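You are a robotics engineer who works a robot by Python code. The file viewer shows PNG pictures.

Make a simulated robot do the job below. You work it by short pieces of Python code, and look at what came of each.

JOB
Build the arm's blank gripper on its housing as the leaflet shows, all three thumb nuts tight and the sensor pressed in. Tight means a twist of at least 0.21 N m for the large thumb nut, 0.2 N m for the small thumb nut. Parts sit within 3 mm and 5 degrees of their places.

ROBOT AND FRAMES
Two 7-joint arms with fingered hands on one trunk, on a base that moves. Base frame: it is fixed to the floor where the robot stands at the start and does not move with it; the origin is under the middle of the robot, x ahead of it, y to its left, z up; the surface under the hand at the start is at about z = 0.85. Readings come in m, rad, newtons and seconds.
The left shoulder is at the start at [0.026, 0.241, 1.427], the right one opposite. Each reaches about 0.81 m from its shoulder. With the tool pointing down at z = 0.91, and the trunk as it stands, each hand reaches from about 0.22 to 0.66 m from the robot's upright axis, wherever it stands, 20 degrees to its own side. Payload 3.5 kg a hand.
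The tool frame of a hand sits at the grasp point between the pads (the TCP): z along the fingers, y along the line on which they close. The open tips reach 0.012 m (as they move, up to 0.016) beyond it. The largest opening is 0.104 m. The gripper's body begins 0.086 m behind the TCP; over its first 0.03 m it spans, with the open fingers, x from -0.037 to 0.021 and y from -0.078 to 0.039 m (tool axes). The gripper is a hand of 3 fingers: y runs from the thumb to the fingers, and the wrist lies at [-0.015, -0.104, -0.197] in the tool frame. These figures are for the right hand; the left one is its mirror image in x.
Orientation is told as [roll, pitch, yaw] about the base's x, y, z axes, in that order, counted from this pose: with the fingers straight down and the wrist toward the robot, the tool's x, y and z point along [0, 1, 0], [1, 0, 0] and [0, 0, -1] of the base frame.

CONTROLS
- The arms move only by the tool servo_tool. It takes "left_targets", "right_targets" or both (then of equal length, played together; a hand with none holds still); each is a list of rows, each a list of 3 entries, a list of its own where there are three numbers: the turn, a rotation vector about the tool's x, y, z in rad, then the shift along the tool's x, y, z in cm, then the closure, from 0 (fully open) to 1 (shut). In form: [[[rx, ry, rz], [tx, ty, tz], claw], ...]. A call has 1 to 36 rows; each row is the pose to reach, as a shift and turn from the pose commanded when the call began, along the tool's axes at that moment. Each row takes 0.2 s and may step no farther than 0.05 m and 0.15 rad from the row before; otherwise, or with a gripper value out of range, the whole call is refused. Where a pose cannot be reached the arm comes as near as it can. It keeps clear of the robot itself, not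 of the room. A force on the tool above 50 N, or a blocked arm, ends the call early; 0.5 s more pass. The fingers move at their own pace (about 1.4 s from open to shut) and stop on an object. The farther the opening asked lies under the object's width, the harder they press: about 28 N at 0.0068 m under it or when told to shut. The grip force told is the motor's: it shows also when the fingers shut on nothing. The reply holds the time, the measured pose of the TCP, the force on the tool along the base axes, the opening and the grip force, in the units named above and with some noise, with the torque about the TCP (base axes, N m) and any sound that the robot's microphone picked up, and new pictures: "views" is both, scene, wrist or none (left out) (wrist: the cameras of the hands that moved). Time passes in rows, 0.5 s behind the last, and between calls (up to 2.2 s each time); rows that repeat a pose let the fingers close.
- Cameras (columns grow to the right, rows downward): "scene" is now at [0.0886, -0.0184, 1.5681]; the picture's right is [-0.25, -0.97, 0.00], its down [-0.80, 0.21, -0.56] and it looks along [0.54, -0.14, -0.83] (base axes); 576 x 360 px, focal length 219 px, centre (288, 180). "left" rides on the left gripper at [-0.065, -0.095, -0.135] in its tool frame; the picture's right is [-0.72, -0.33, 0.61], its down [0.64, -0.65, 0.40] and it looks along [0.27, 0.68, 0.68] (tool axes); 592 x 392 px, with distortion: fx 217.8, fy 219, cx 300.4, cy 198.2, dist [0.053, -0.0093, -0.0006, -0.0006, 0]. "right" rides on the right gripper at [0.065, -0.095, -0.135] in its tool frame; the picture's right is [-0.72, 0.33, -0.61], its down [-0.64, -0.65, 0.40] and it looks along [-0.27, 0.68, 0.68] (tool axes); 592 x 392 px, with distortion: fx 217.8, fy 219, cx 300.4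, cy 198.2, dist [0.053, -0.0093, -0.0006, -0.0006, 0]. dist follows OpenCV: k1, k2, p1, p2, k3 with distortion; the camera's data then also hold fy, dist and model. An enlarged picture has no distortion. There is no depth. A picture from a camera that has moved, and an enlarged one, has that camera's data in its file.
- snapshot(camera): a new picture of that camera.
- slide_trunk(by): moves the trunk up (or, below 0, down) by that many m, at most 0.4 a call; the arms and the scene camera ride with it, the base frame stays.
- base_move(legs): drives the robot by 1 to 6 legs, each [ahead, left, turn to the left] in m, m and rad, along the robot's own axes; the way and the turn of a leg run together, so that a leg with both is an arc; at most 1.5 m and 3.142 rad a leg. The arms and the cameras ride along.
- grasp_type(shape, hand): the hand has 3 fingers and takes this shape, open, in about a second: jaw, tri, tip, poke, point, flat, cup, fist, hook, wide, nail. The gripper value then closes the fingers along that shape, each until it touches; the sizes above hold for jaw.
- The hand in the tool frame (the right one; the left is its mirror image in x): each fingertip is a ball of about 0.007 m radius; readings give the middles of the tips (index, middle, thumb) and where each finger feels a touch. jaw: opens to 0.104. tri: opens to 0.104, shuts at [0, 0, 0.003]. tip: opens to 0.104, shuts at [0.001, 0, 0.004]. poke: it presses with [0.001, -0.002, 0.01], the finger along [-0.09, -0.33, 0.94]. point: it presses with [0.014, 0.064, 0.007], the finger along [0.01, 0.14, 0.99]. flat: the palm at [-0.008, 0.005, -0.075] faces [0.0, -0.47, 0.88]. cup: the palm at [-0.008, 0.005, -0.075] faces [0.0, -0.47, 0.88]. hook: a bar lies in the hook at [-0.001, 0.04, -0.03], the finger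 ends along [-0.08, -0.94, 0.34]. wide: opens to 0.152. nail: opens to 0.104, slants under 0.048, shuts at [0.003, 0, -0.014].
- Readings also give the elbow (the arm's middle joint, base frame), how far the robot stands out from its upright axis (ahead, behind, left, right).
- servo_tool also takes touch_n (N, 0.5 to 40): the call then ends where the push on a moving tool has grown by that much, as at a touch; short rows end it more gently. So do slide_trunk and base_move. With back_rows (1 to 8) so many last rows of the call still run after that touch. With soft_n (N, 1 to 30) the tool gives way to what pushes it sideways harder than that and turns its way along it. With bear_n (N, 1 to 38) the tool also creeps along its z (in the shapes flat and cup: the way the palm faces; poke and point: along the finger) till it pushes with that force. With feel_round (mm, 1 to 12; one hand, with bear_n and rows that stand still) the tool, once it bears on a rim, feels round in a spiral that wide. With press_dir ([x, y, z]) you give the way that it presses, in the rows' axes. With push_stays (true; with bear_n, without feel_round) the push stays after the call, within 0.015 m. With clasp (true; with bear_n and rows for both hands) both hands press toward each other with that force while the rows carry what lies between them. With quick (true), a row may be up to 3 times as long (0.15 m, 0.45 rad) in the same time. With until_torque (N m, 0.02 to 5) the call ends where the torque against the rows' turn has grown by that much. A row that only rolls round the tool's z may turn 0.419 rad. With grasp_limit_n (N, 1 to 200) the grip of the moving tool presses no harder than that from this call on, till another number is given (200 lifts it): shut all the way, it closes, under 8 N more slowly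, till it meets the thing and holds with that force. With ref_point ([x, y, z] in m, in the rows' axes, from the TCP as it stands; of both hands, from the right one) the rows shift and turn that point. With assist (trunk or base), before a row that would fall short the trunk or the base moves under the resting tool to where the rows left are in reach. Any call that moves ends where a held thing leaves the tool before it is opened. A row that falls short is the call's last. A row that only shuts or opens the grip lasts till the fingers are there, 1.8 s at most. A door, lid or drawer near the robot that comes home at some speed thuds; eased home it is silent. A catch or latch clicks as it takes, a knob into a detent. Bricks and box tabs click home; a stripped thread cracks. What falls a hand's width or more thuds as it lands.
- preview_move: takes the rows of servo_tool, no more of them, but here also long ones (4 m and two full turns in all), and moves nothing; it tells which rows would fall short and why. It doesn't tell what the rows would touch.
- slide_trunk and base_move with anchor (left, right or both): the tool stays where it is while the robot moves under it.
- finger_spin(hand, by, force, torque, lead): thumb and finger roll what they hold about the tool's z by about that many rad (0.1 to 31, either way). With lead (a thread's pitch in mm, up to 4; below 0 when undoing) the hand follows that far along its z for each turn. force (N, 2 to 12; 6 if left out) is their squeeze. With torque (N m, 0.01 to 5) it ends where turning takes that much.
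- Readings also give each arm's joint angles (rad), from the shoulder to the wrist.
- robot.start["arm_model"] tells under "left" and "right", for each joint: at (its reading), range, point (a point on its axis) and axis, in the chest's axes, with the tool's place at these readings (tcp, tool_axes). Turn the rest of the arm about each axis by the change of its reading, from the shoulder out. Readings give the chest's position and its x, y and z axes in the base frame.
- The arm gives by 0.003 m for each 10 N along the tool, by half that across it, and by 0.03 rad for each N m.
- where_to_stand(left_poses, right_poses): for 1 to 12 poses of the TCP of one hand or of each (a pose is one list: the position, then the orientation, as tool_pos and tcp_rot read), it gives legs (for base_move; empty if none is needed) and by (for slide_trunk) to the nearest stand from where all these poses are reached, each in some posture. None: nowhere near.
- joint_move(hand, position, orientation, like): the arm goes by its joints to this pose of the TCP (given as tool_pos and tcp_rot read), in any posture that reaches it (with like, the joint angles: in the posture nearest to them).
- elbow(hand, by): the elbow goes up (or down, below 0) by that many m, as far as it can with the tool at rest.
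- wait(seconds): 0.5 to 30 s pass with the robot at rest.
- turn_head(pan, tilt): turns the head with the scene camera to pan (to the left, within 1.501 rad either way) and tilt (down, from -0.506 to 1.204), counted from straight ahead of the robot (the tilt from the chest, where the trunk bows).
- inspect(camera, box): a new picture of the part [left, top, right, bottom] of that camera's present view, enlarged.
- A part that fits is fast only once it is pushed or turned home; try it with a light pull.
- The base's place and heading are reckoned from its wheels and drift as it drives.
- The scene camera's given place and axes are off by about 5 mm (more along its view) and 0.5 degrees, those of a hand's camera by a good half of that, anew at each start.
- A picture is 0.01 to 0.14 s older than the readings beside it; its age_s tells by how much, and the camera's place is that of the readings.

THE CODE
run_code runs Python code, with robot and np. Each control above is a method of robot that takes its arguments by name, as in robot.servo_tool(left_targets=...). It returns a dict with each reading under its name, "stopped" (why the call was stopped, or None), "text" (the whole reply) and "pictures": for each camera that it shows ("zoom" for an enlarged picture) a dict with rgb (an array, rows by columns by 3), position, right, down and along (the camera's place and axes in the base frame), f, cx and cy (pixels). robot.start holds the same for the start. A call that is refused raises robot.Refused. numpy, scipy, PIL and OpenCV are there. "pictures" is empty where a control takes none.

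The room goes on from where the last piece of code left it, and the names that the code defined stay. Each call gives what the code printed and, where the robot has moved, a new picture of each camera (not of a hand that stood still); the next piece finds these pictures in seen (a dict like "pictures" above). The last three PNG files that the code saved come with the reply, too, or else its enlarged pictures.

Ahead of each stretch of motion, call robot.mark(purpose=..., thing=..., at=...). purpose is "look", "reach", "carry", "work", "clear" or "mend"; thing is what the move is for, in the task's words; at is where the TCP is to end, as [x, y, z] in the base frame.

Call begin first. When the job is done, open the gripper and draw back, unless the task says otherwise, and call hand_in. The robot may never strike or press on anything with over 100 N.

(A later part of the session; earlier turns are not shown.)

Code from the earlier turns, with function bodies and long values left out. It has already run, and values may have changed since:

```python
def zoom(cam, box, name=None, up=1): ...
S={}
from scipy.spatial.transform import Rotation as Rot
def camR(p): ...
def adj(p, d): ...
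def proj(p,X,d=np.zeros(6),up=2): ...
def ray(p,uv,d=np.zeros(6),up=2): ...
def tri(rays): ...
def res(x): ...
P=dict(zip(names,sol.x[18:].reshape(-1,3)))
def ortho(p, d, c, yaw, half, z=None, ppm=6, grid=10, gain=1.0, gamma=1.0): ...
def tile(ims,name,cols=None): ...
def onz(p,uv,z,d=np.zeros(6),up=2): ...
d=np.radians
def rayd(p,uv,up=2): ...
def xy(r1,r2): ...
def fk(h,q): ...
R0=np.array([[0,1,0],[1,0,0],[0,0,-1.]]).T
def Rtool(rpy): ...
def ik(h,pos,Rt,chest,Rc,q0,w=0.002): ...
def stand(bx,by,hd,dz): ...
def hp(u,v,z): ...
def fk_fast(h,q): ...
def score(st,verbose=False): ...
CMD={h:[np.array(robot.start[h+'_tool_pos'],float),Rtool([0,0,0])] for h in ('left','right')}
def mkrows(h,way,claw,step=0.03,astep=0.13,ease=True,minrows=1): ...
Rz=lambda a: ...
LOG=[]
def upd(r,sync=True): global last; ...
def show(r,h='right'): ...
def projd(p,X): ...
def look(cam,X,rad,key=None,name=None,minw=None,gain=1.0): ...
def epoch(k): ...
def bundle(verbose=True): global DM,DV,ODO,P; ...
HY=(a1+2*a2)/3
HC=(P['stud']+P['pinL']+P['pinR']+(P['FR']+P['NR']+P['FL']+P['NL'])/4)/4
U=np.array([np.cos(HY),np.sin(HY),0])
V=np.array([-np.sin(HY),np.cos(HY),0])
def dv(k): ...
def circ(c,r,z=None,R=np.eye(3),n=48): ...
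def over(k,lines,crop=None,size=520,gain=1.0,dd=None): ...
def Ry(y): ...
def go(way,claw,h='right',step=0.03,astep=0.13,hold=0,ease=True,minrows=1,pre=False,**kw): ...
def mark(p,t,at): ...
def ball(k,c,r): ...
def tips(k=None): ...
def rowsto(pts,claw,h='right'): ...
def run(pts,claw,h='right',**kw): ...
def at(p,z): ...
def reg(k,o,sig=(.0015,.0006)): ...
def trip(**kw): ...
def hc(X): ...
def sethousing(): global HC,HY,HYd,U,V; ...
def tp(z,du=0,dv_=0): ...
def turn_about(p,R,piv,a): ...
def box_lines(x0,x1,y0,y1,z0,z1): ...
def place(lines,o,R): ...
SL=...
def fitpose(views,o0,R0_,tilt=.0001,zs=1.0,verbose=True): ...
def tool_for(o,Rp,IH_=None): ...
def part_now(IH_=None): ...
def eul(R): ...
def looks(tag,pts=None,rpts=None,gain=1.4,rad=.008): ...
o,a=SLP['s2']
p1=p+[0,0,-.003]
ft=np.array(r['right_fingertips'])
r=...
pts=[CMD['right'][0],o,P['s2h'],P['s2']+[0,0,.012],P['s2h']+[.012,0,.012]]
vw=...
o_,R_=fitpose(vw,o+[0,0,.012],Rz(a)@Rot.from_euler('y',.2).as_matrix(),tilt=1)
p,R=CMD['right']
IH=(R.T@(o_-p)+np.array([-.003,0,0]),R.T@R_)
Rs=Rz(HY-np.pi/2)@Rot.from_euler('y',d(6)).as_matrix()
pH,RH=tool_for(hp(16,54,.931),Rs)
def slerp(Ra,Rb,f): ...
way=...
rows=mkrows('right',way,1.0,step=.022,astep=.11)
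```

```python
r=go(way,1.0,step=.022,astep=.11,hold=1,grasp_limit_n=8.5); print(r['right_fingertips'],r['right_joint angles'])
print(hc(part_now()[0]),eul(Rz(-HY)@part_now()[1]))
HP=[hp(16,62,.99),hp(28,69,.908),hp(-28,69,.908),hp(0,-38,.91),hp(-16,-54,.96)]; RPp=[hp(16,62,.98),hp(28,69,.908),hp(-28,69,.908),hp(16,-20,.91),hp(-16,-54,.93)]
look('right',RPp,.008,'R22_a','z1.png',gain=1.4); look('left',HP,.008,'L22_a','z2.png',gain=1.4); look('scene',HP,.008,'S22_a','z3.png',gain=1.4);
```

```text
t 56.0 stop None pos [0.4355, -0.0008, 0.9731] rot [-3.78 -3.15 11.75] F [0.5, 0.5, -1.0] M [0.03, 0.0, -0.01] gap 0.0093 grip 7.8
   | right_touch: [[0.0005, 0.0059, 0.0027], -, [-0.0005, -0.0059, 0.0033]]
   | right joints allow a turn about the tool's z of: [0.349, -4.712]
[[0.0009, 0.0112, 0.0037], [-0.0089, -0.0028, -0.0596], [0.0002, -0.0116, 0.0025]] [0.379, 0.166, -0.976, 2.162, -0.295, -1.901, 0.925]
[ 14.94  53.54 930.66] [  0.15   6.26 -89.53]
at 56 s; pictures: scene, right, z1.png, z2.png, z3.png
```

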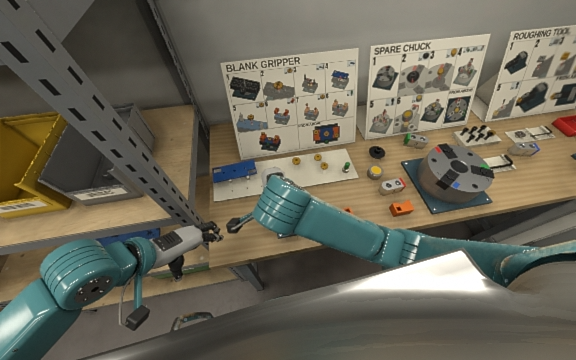

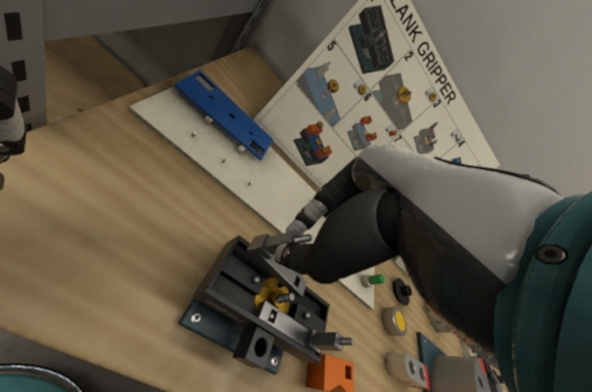

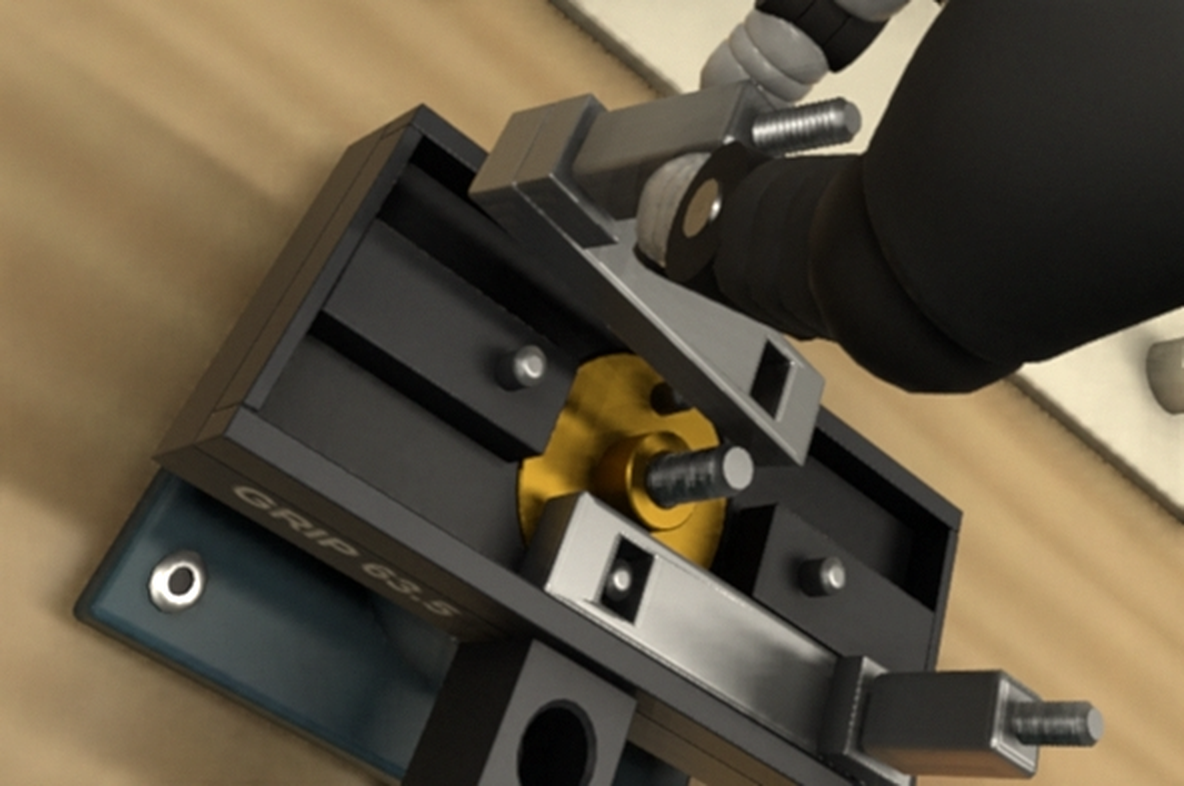

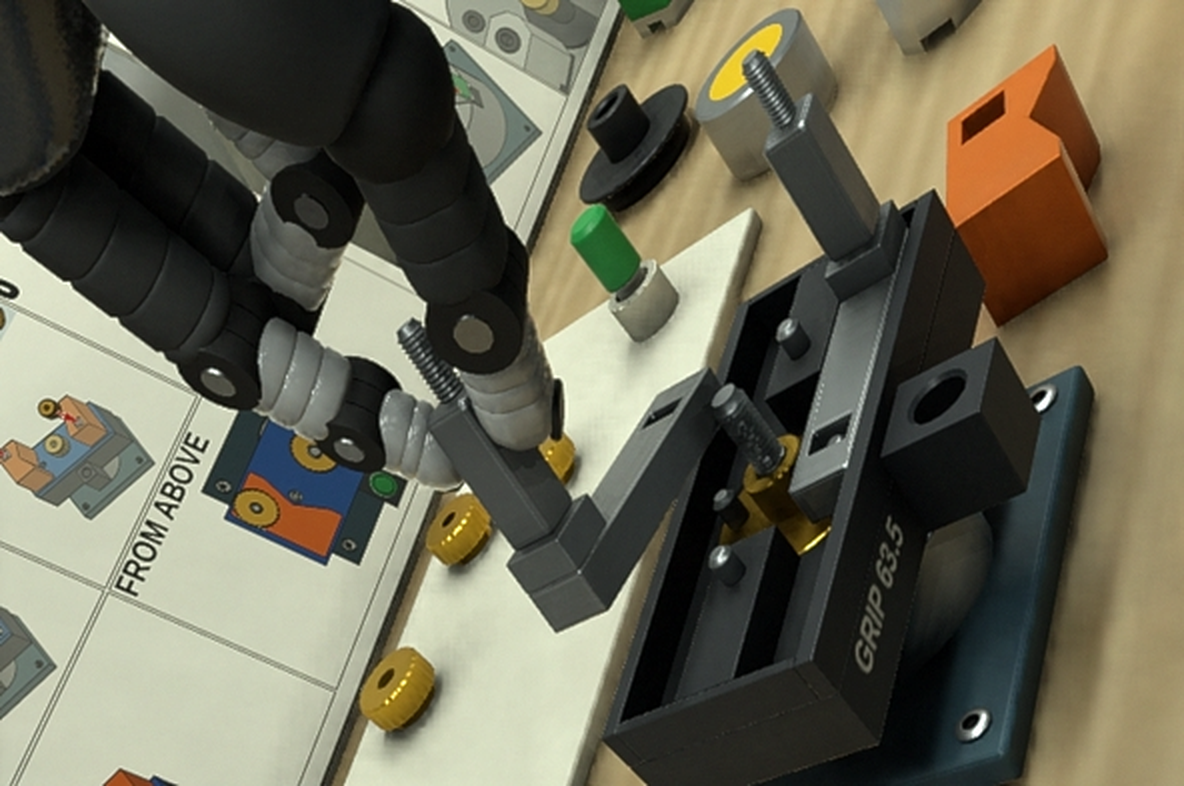

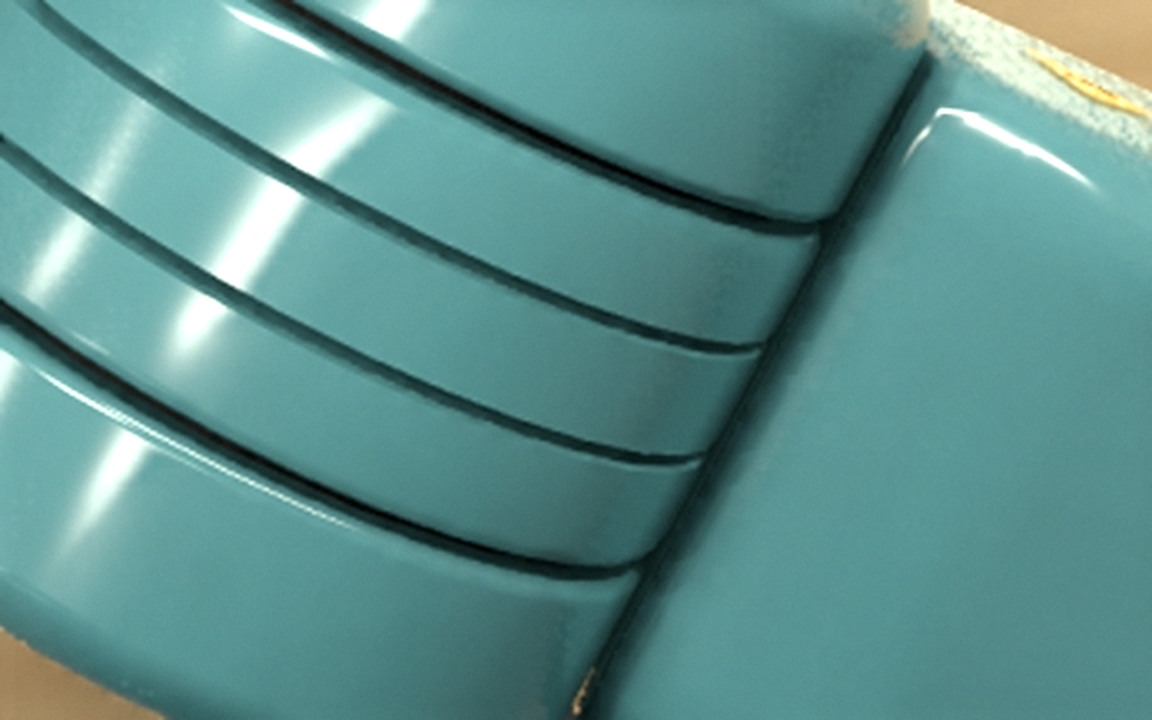

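```python
reg('R22_a',dict(FL=(421,103),NL=(226,434),FR=(962,514),stud=(739,469),pinL=(530,364),pinR=(833,575),scrL=(182,580),sock=(557,752)),sig=(.003,.002))
reg('L22_a',dict(FL=(603,738),NL=(809,660),NR=(934,189),stud=(724,396),pinL=(719,554),pinR=(785,326),sock=(938,397),scrL=(972,723),sens=(588,221)))
vw={'R22_a':[((-7.6,-7.5,0),(468,193)),((-7.6,7.5,0),(512,114)),((-7.5,7.5,16.5),(590,93)),((-7.5,-7.5,16.5),(551,175)),((7.5,-7.5,16.5),(616,241)),((67.4,-7.5,9.5),(803,466)),((67.4,7.5,9.5),(824,379)),((54,0,9.5),(772,377)),((0,0,60.3),(852,119))],
'L22_a':[((0,0,60.3),(408,328)),((-7.6,7.5,0),(557,632)),((-7.6,-7.5,0),(608,608)),((-7.5,7.5,16.5),(508,565)),((67.4,-7.5,9.5),(708,366)),((67.4,7.5,9.5),(672,384)),((54,0,9.5),(659,413)),((7.5,-7.5,16.5),(587,494))]}
o_,R_=fitpose(vw,*part_now(),tilt=1)
print(hc(o_),hc(o_+R_@[.054,0,0]),hc(o_+R_@[.0674,0,0]),eul(Rz(-HY)@R_))
X,e=trip(R22_a=(1096,722),L22_a=(752,60)); print('post1',hc(X),e)
X,e=trip(R22_a=(621,578),L22_a=(836,441)); print('near pin',hc(X),e)
print('far pin',hc(onz(S['L22_a'],(721,496),.9056,dv('L22_a'))))
tile([over(k,place(SL,o_,R_),size=600,gain=1.4) for k in vw],'z3.png',2)
```

```text
R22_a e [ 0.0015  0.0001 -0.0004  0.0006 -0.0005 -0.001 ] res [2.4 3.1 1.6 2.8 2.4 1.9 1.2 1.3]
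L22_a e [ 0.0002 -0.0005 -0.0002  0.0001 -0.0002 -0.    ] res [1.1 4.  1.2 0.5 0.5 1.6 1.2 1.1 1.3]
shift mm [-1.1374  2.9631  1.071 ] rot deg [ 4.3512  1.1001 -1.1465] res [ 1.2  1.9  1.6  3.4  2.2  2.4  2.4  1.   2.1  5.6  1.2  2.1  0.9  1.3 16.3  3.2  1.7]
[ 14.53  56.68 931.73] [ 13.89   3.63 921.66] [ 13.73  -9.53 919.16] [  0.09  10.75 -90.69]
post1 [-15.05 -55.19 957.51] [1.0, 0.7]
near pin [-16.06   0.34 905.78] [0.7, 0.5]
far pin [ 16.9   -0.57 905.6 ]
at 56 s; pictures: z3.png
```

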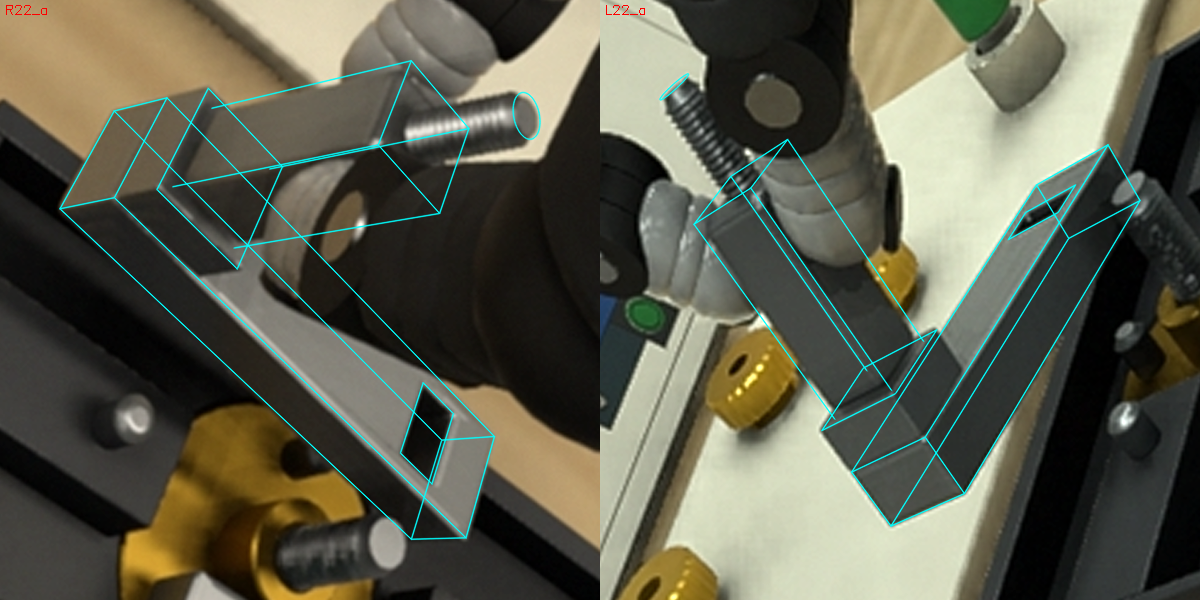

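```python
p,R=CMD['right']; IH=(R.T@(o_-p),R.T@R_)
Rs=Rz(HY-np.pi/2)@Rot.from_euler('y',d(10.75)).as_matrix()
def by_hole(u,v,z,Rp): return tool_for(hp(u,v,z)-Rp@np.array([.054,0,0]),Rp)
r=run([by_hole(16.1,-.8,z,Rs) for z in (.9185,.9155,.913,.9112,.9098,.9085,.9073)],1.0,touch_n=2); print(r['right_fingertips'])
o_,R_=part_now(); print(hc(o_),hc(o_+R_@[.054,0,0]),eul(Rz(-HY)@R_))
HP=[hp(16,62,.975),hp(28,69,.908),hp(-28,69,.908),hp(0,-38,.91)]; RPp=[hp(16,62,.965),hp(28,69,.908),hp(-28,69,.908),hp(16,-20,.91),hp(0,-36,.915)]
look('right',RPp,.006,'R23_a','z1.png',gain=1.5); look('left',HP,.006,'L23_a','z2.png',gain=1.6);
```

```text
t 57.7 stop None pos [0.4399, -0.0037, 0.9583] rot [-3.84 -2.98 12.2 ] F [0.0, 0.1, -1.5] M [0.01, 0.0, -0.04] gap 0.0093 grip 8.1
   | right_touch: [[0.0007, 0.0056, 0.0029], -, [0.0003, -0.006, 0.0026]]
   | right joints allow a turn about the tool's z of: [0.349, -4.712]
[[0.0009, 0.0112, 0.0037], [-0.0089, -0.0028, -0.0596], [0.0002, -0.0116, 0.0025]]
[ 17.94  52.79 916.92] [ 17.69  -0.27 906.91] [ -0.08  10.69 -90.27]
at 58 s; pictures: scene, right, z1.png, z2.png
```

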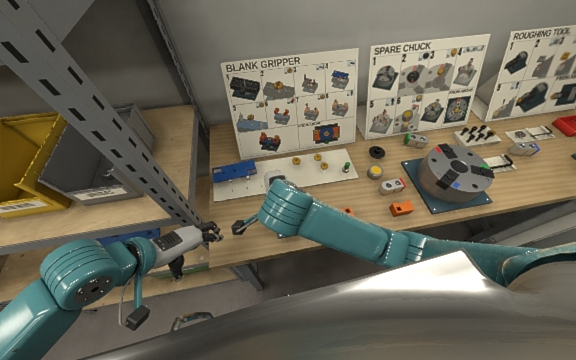

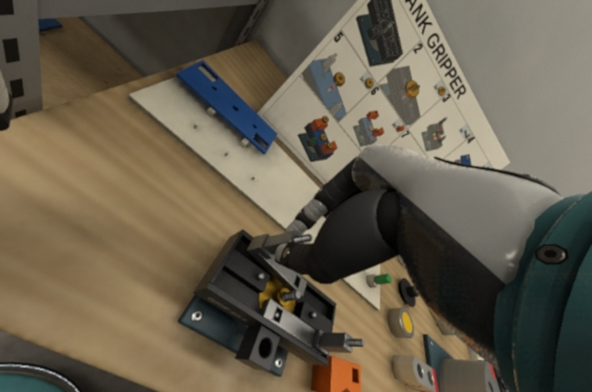

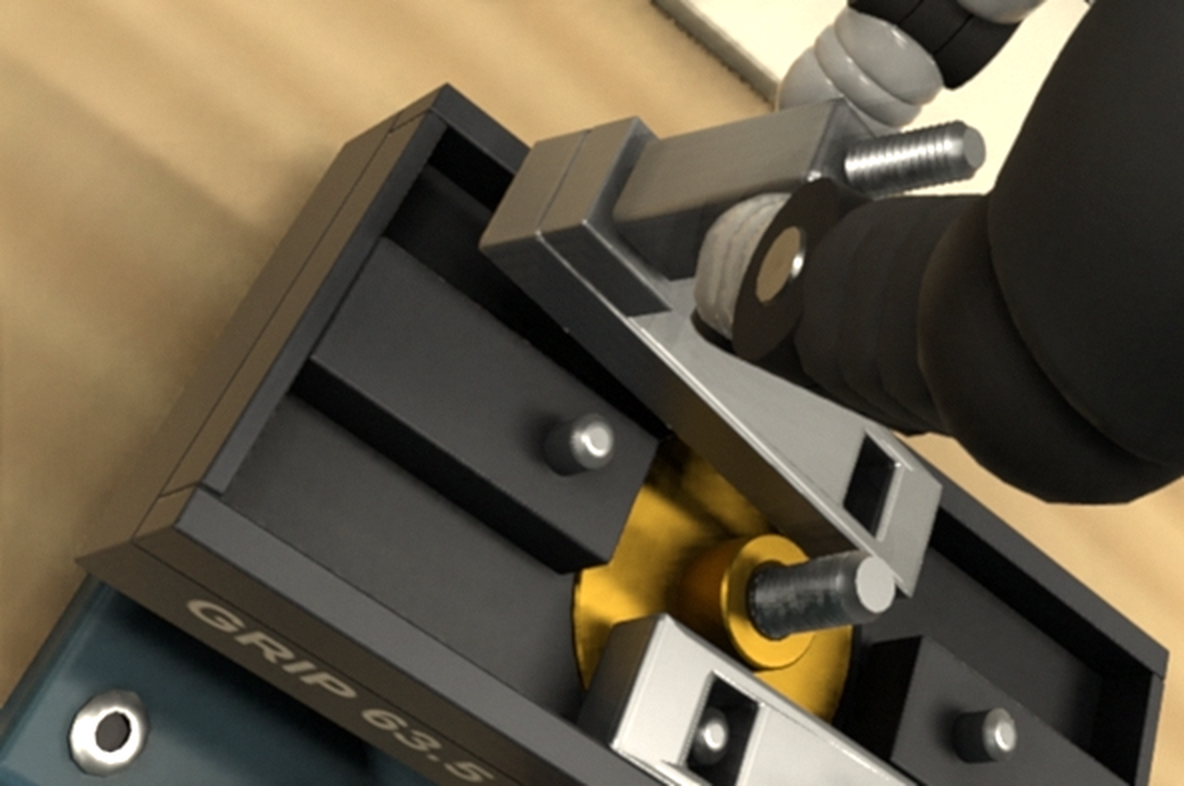

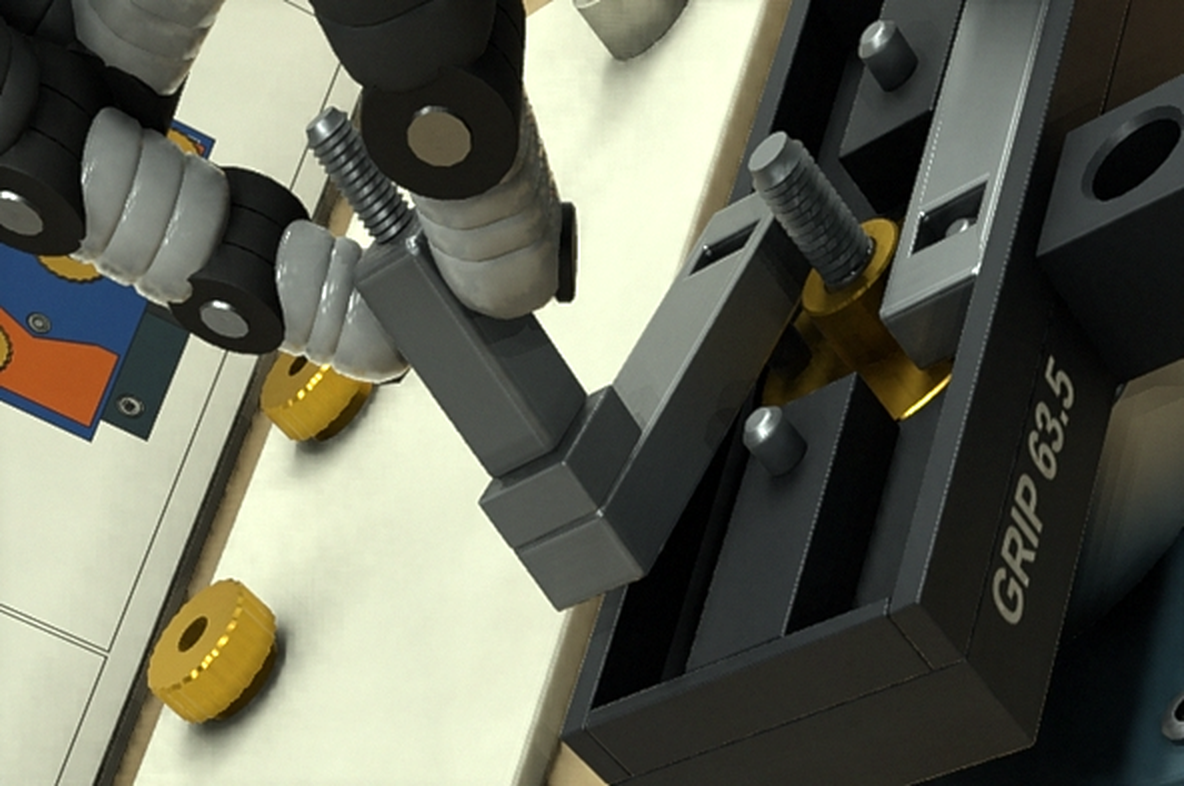

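```python
reg('R23_a',dict(FL=(447,83),NL=(176,527),FR=(1170,654),stud=(876,584),pinL=(598,438),pinR=(1002,735),scrL=(114,732)),sig=(.003,.002))
reg('L23_a',dict(FL=(562,738),NL=(919,602),stud=(768,151),pinL=(760,421),pinR=(874,35),sock=(1137,156)))
vw={'R23_a':[((-7.6,-7.5,0),(478,248)),((-7.6,7.5,0),(537,141)),((-7.5,7.5,16.5),(636,116)),((-7.5,-7.5,16.5),(585,219)),((7.5,-7.5,16.5),(671,308)),((67.4,-7.5,9.5),(911,598)),((67.4,7.5,9.5),(942,488)),((54,0,9.5),(871,487)),((0,0,60.3),(974,149))],
'L23_a':[((0,0,60.3),(324,120)),((-7.6,7.5,0),(559,611)),((-7.6,-7.5,0),(644,576)),((-7.5,7.5,16.5),(478,502)),((67.4,7.5,9.5),(717,212)),((54,0,9.5),(725,247)),((7.5,-7.5,16.5),(611,385))]}
o_,R_=fitpose(vw,*part_now(),tilt=1)
print(hc(o_),hc(o_+R_@[.054,0,0]),hc(o_+R_@[.0674,0,0]),eul(Rz(-HY)@R_))
for uv in [(445,128),(1160,680),(222,495),(385,237),(313,357),(660,441),(612,562)]: print(hc(onz(S['R23_a'],uv,.9084,dv('R23_a'))))
```

```text
R23_a e [ 0.0025  0.0006 -0.001  -0.0001 -0.0004 -0.0002] res [2.1 1.7 1.  0.7 3.  3.  0.9]
L23_a e [ 0.0002 -0.     -0.0002 -0.     -0.0002  0.0001] res [2.6 1.5 1.1 1.8 0.8 5.7]
shift mm [-2.0172 -0.6146  0.6845] rot deg [ 0.0029 -0.3933 -0.198 ] res [3.2 0.4 1.8 6.7 4.  0.7 1.9 1.4 2.6 6.8 2.3 0.5 2.7 0.8 0.4 3.9]
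[ 15.83  52.67 917.61] [ 15.47  -0.41 907.67] [ 15.38 -13.58 905.2 ] [  0.31  10.61 -90.39]
[ 23.78  67.28 908.4 ]
[ 24.04 -68.76 908.4 ]
[-24.06  67.45 908.4 ]
[  8.11  66.71 908.4 ]
[ -7.65  66.72 908.4 ]
[  7.94  23.77 908.4 ]
[ -7.44  23.52 908.4 ]
at 58 s; pictures: none, as the robot has not moved
```

```python
p,R=CMD['right']; piv0=o_+R_@[0,0,.039]
def piv(th,extra=0):
    t=d(th); return hp(16.0,-.3+54*np.cos(t)-39*np.sin(t),.899+(67.4*np.sin(t)+39*np.cos(t))/1000+extra)
pv=[piv(10.6,.004),piv(10.6,.002),piv(10.6),piv(9),piv(7.5),piv(6),piv(4.5),piv(3),piv(1.5),piv(0),piv(0,-.001),piv(0,-.002),piv(0,-.003)]
print(hc(piv0),hc(pv[0]),hc(pv[-1]))
r=run([(p+(x-piv0),R) for x in pv],1.0,touch_n=3.5); print(r['right_fingertips'],hc(piv0+CMD['right'][0]-p))
look('right',RPp,.006,'R24_a','z1.png',gain=1.5); look('left',HP,.006,'L24_a','z2.png',gain=1.6);
```

```text
[ 15.58  45.49 955.94] [ 16.    45.6  953.73] [ 16.   53.7 935. ]
t 61.0 stop stopped in row 13 (right hand): the force on the tool changed by as much as was asked; the commanded pose now lies on the row's line, as far along as the tool got pos [0.4369, 0.0045, 0.9399] rot [-3.84 -2.98 12.2 ] F [-0.5, 0.1, 0.5] M [0.0, 0.0, 0.0] gap 0.0088 grip 8.6
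   | right_touch: [[0.0008, 0.0058, 0.0036], -, [0.0003, -0.0063, 0.0033]]
   | right joints allow a turn about the tool's z of: [0.524, -4.712]
   | stopped in row 13 (right hand): the force on the tool changed by as much as was asked; the commanded pose now lies on the row's line, as far along as the tool got
[[0.0009, 0.0112, 0.0037], [-0.0089, -0.0028, -0.0596], [0.0002, -0.0116, 0.0025]] [ 14.58  54.17 937.54]
at 61 s; pictures: scene, right, z1.png, z2.png
```

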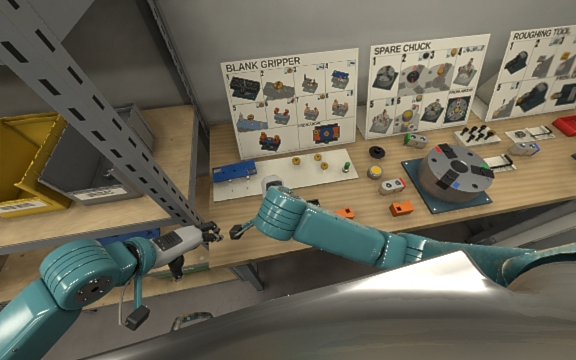

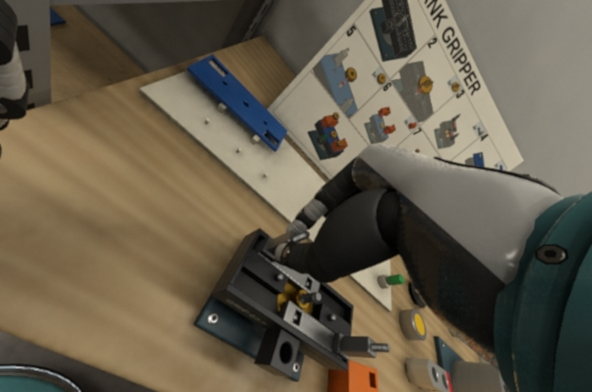

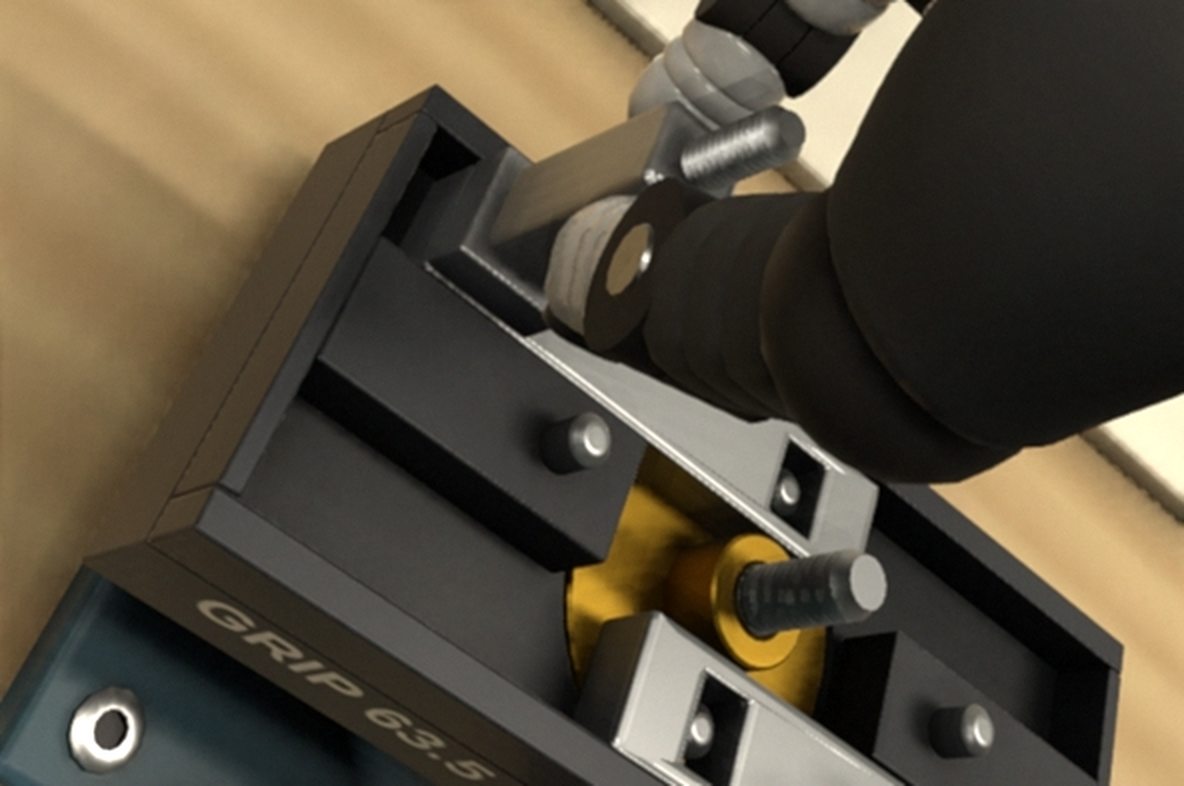

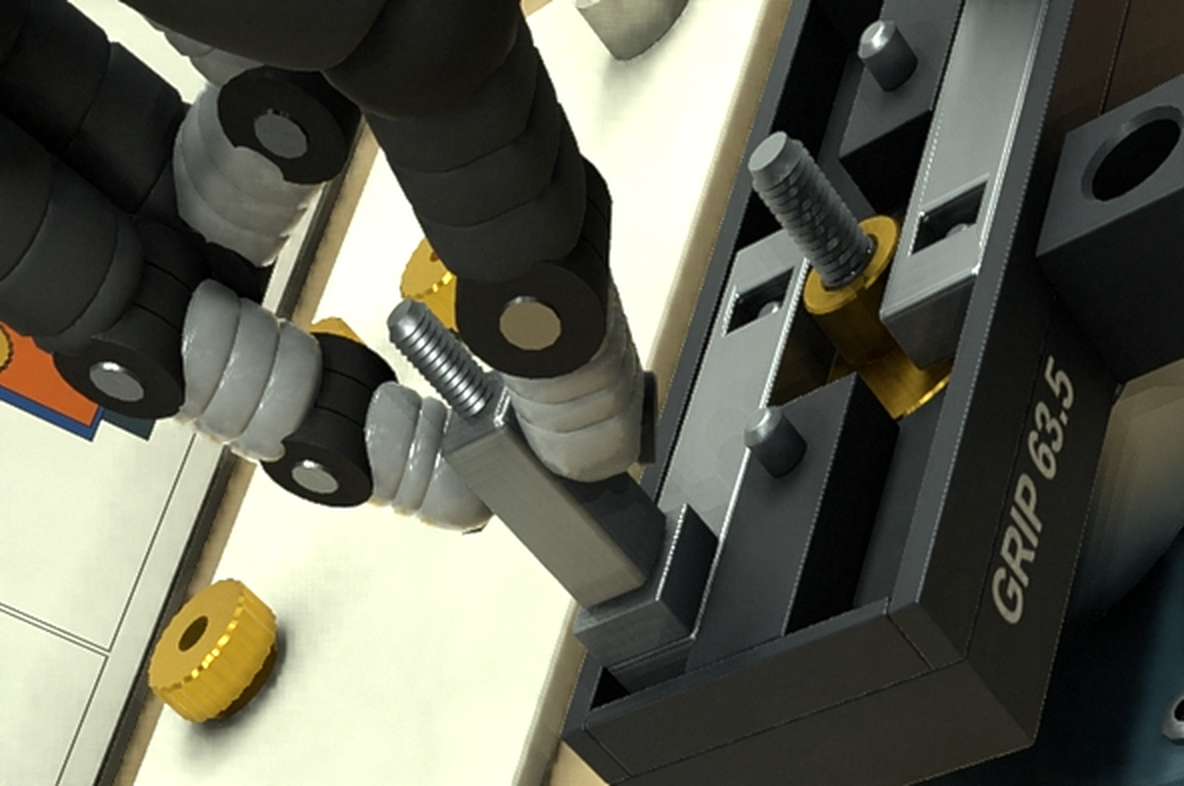

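```python
reg('R24_a',dict(FL=(435,85),NL=(194,527),FR=(1124,647),stud=(869,583),pinL=(594,436),pinR=(978,725),scrL=(110,730)),sig=(.003,.002))
reg('L24_a',dict(FL=(562,738),NL=(919,602),stud=(768,151),pinL=(760,421),pinR=(874,35),sock=(1137,156)))
for n,a_,b_ in [('stud2',(795,129),(403,315)),('far pin',(789,488),(769,311)),('near pin',(697,730),(958,232)),('block',(460,247),(659,596))]:
    X,e=trip(R24_a=a_,L24_a=b_); print(n,hc(X),e)
```

```text
R24_a e [ 0.0016  0.0014  0.0007 -0.0001 -0.0001  0.0003] res [1.3 0.7 1.3 2.5 3.3 6.  1.1]
L24_a e [ 0.0002 -0.0001 -0.0002 -0.     -0.0002  0.0001] res [2.7 1.3 1.2 1.7 0.8 5.9]
stud2 [ 17.02  51.48 957.67] [0.6, 0.5]
far pin [ 16.    -1.67 906.15] [1.3, 1.3]
near pin [-17.18   2.85 907.04] [1.6, 1.4]
block [  8.46  60.71 915.89] [0.8, 0.7]
at 61 s; pictures: none, as the robot has not moved
```

```python
look('right',[hp(20,0,.906),hp(-20,0,.906),hp(0,35,.915),hp(0,-35,.915)],.008,'R24_b','z1.png',gain=1.3)
tile([ortho(S['R24_b'],dv('R24_b'),HC,HY,(26,42),z,ppm=9,grid=5,gain=1.4) for z in (.9056,.9152)],'z2.png',1)
```

```text
at 61 s; pictures: z1.png, z2.png
```

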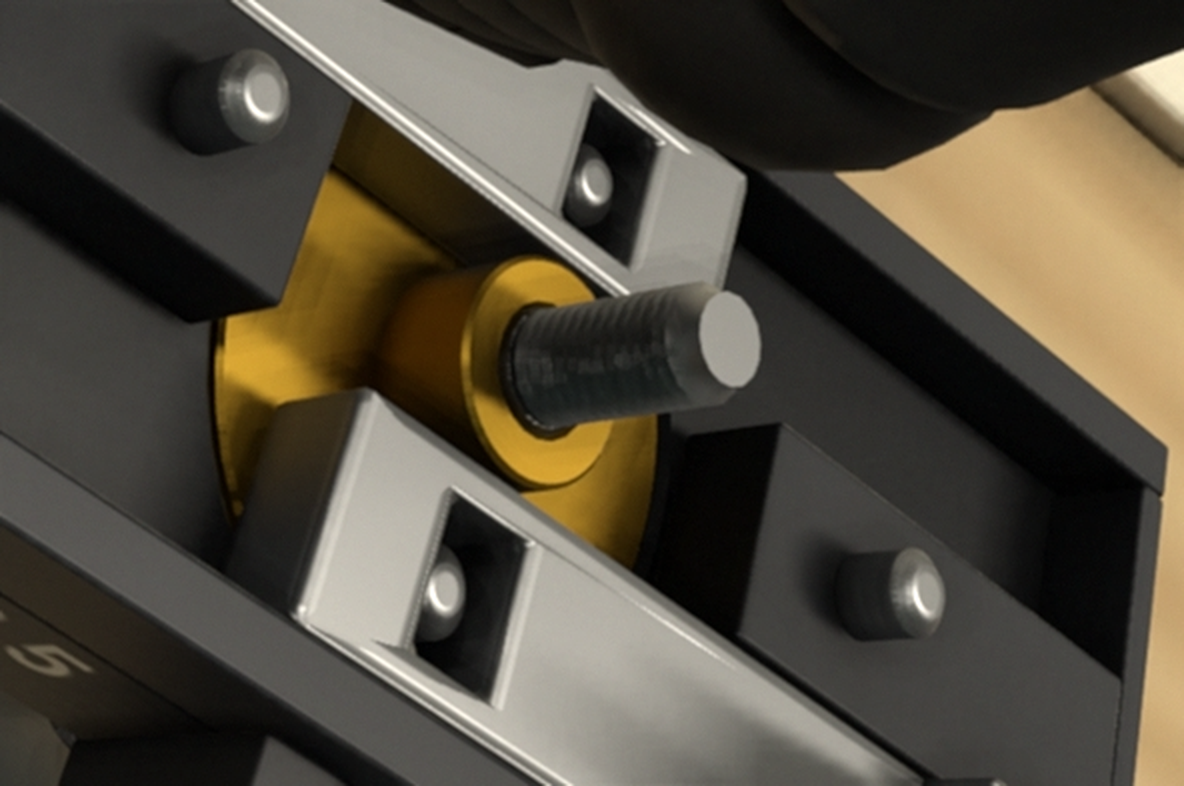

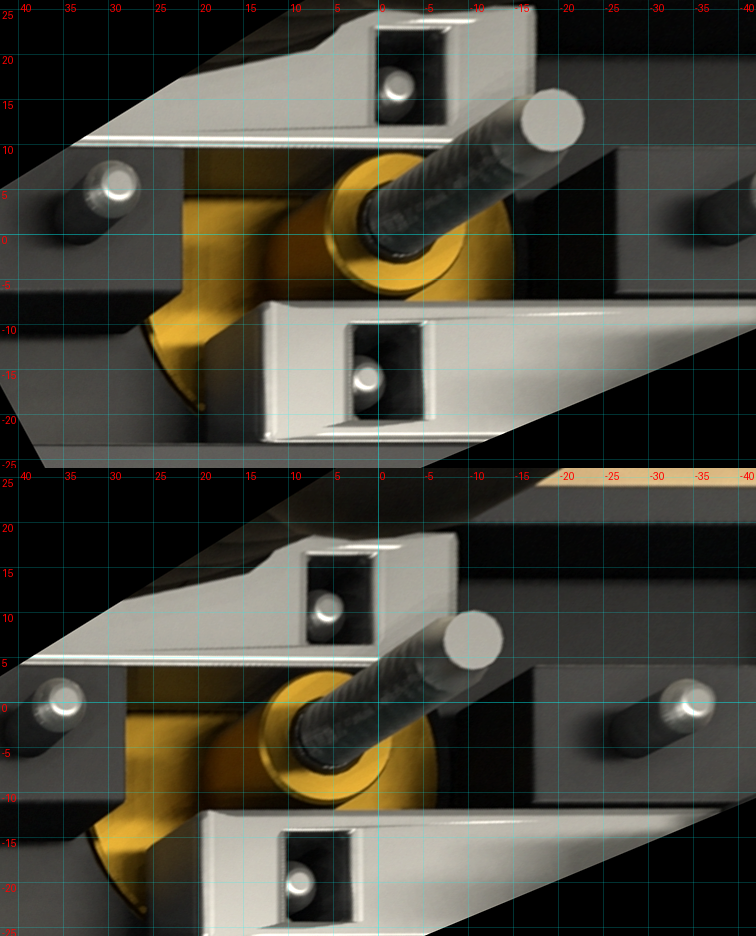

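```python
p,R=CMD['right']; mark('work','second slider, squaring the cam disc',p+V*.0023)
r=run([(p+V*.0008+[0,0,-.0003],R),(p+V*.0016+[0,0,-.0006],R),(p+V*.0023+[0,0,-.0008],R),(p+V*.0023+[0,0,-.0008],R)],1.0); print(hc(CMD['right'][0])-hc(p))
look('right',[hp(20,0,.906),hp(-20,0,.906),hp(0,35,.915),hp(0,-35,.915)],.008,'R25_b','z1.png',gain=1.3)
look('left',HP,.006,'L25_a','z3.png',gain=1.6);
DV['R25']=DV['R24']
tile([ortho(S['R25_b'],dv('R25_b'),HC,HY,(26,42),z,ppm=9,grid=5,gain=1.4) for z in (.9056,.9152)],'z2.png',1)
```

```text
t 61.8 stop None pos [0.4371, 0.0062, 0.9403] rot [-3.84 -2.98 12.26] F [0.8, -1.4, 0.6] M [-0.01, 0.02, -0.01] gap 0.0088 grip 8.6
   | right_touch: [[0.0006, 0.006, 0.003], -, [-0.0001, -0.0061, 0.0024]]
   | right joints allow a turn about the tool's z of: [0.524, -4.538]
[0.6  1.61 0.4 ]
at 62 s; pictures: scene, z1.png, z3.png, z2.png
```

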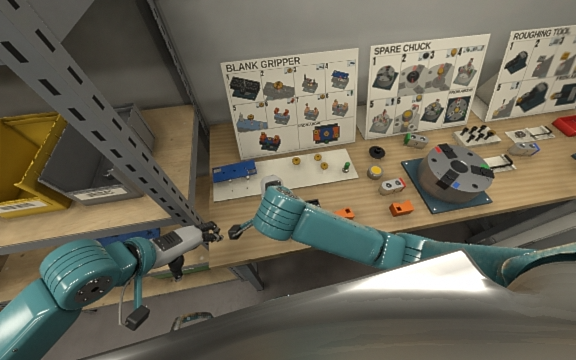

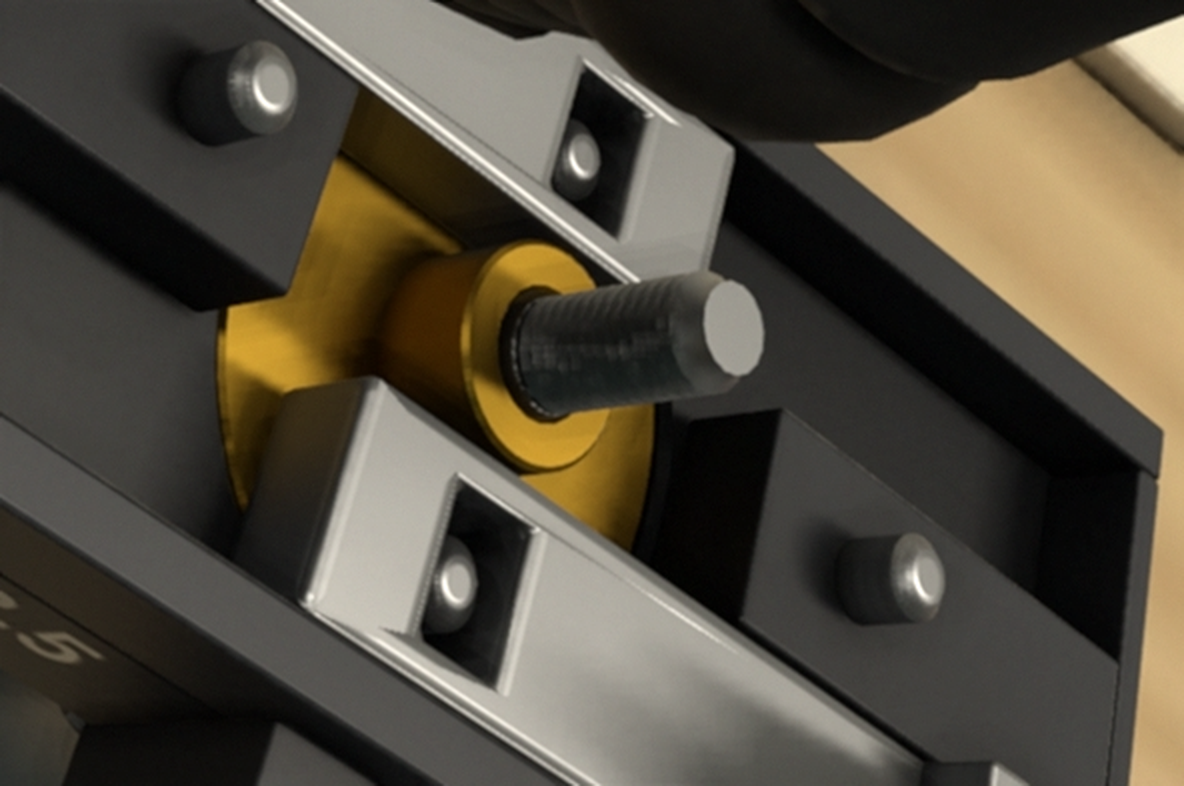

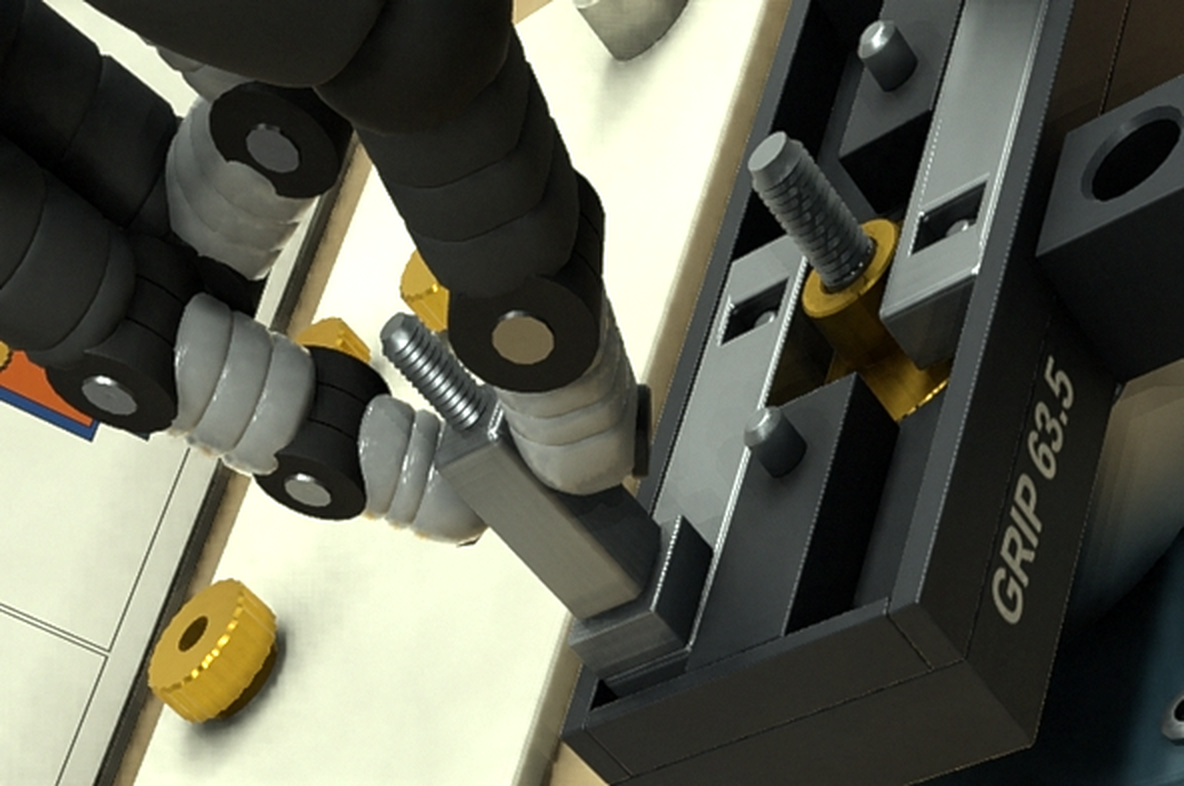

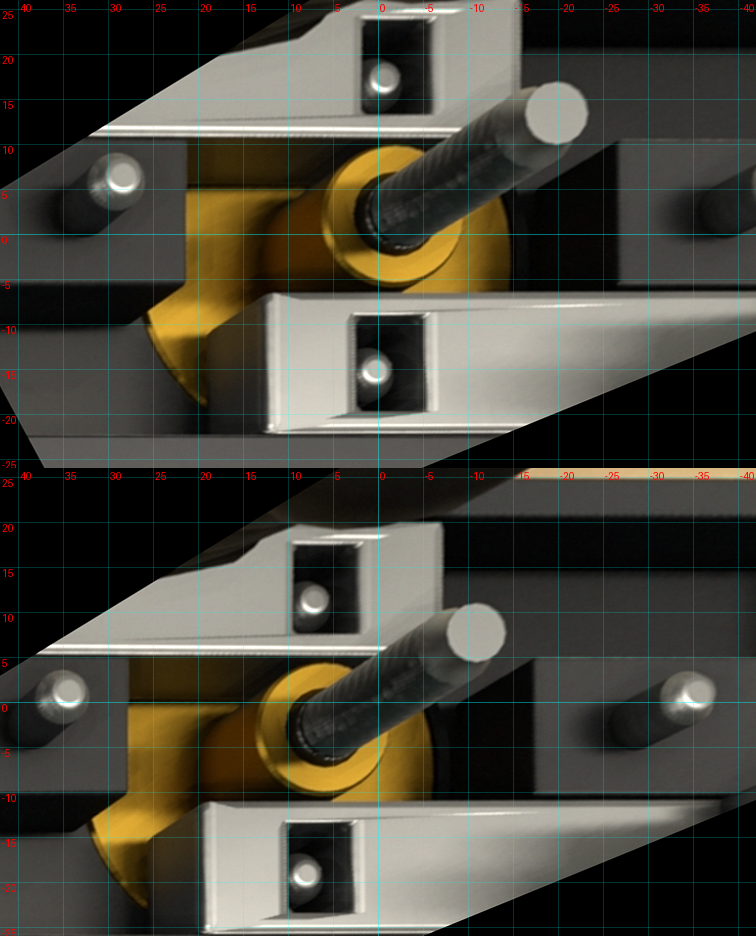

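```python
cp=[P['cFR'],P['cNR'],P['cNL'],P['cC']*2-P['cNR']]
look('scene',cp,.015,'S25_c','z1.png',gain=1.2); look('right',cp,.015,'R25_c','z2.png',gain=1.3)
dd=P['cNR']-P['cNL']; yc=np.arctan2(dd[0],-dd[1]); print(P['cC'],np.degrees(yc))
tile([ortho(S[k],dv(k),P['cC'],yc,(42,76),z,ppm=4,gain=1.5) for k in ['S25_c','R25_c'] for z in (.8733,.867)],'z3.png',2)
```

```text
[0.5895 0.1531 0.8734] 17.020677825244373
at 62 s; pictures: z1.png, z2.png, z3.png
```

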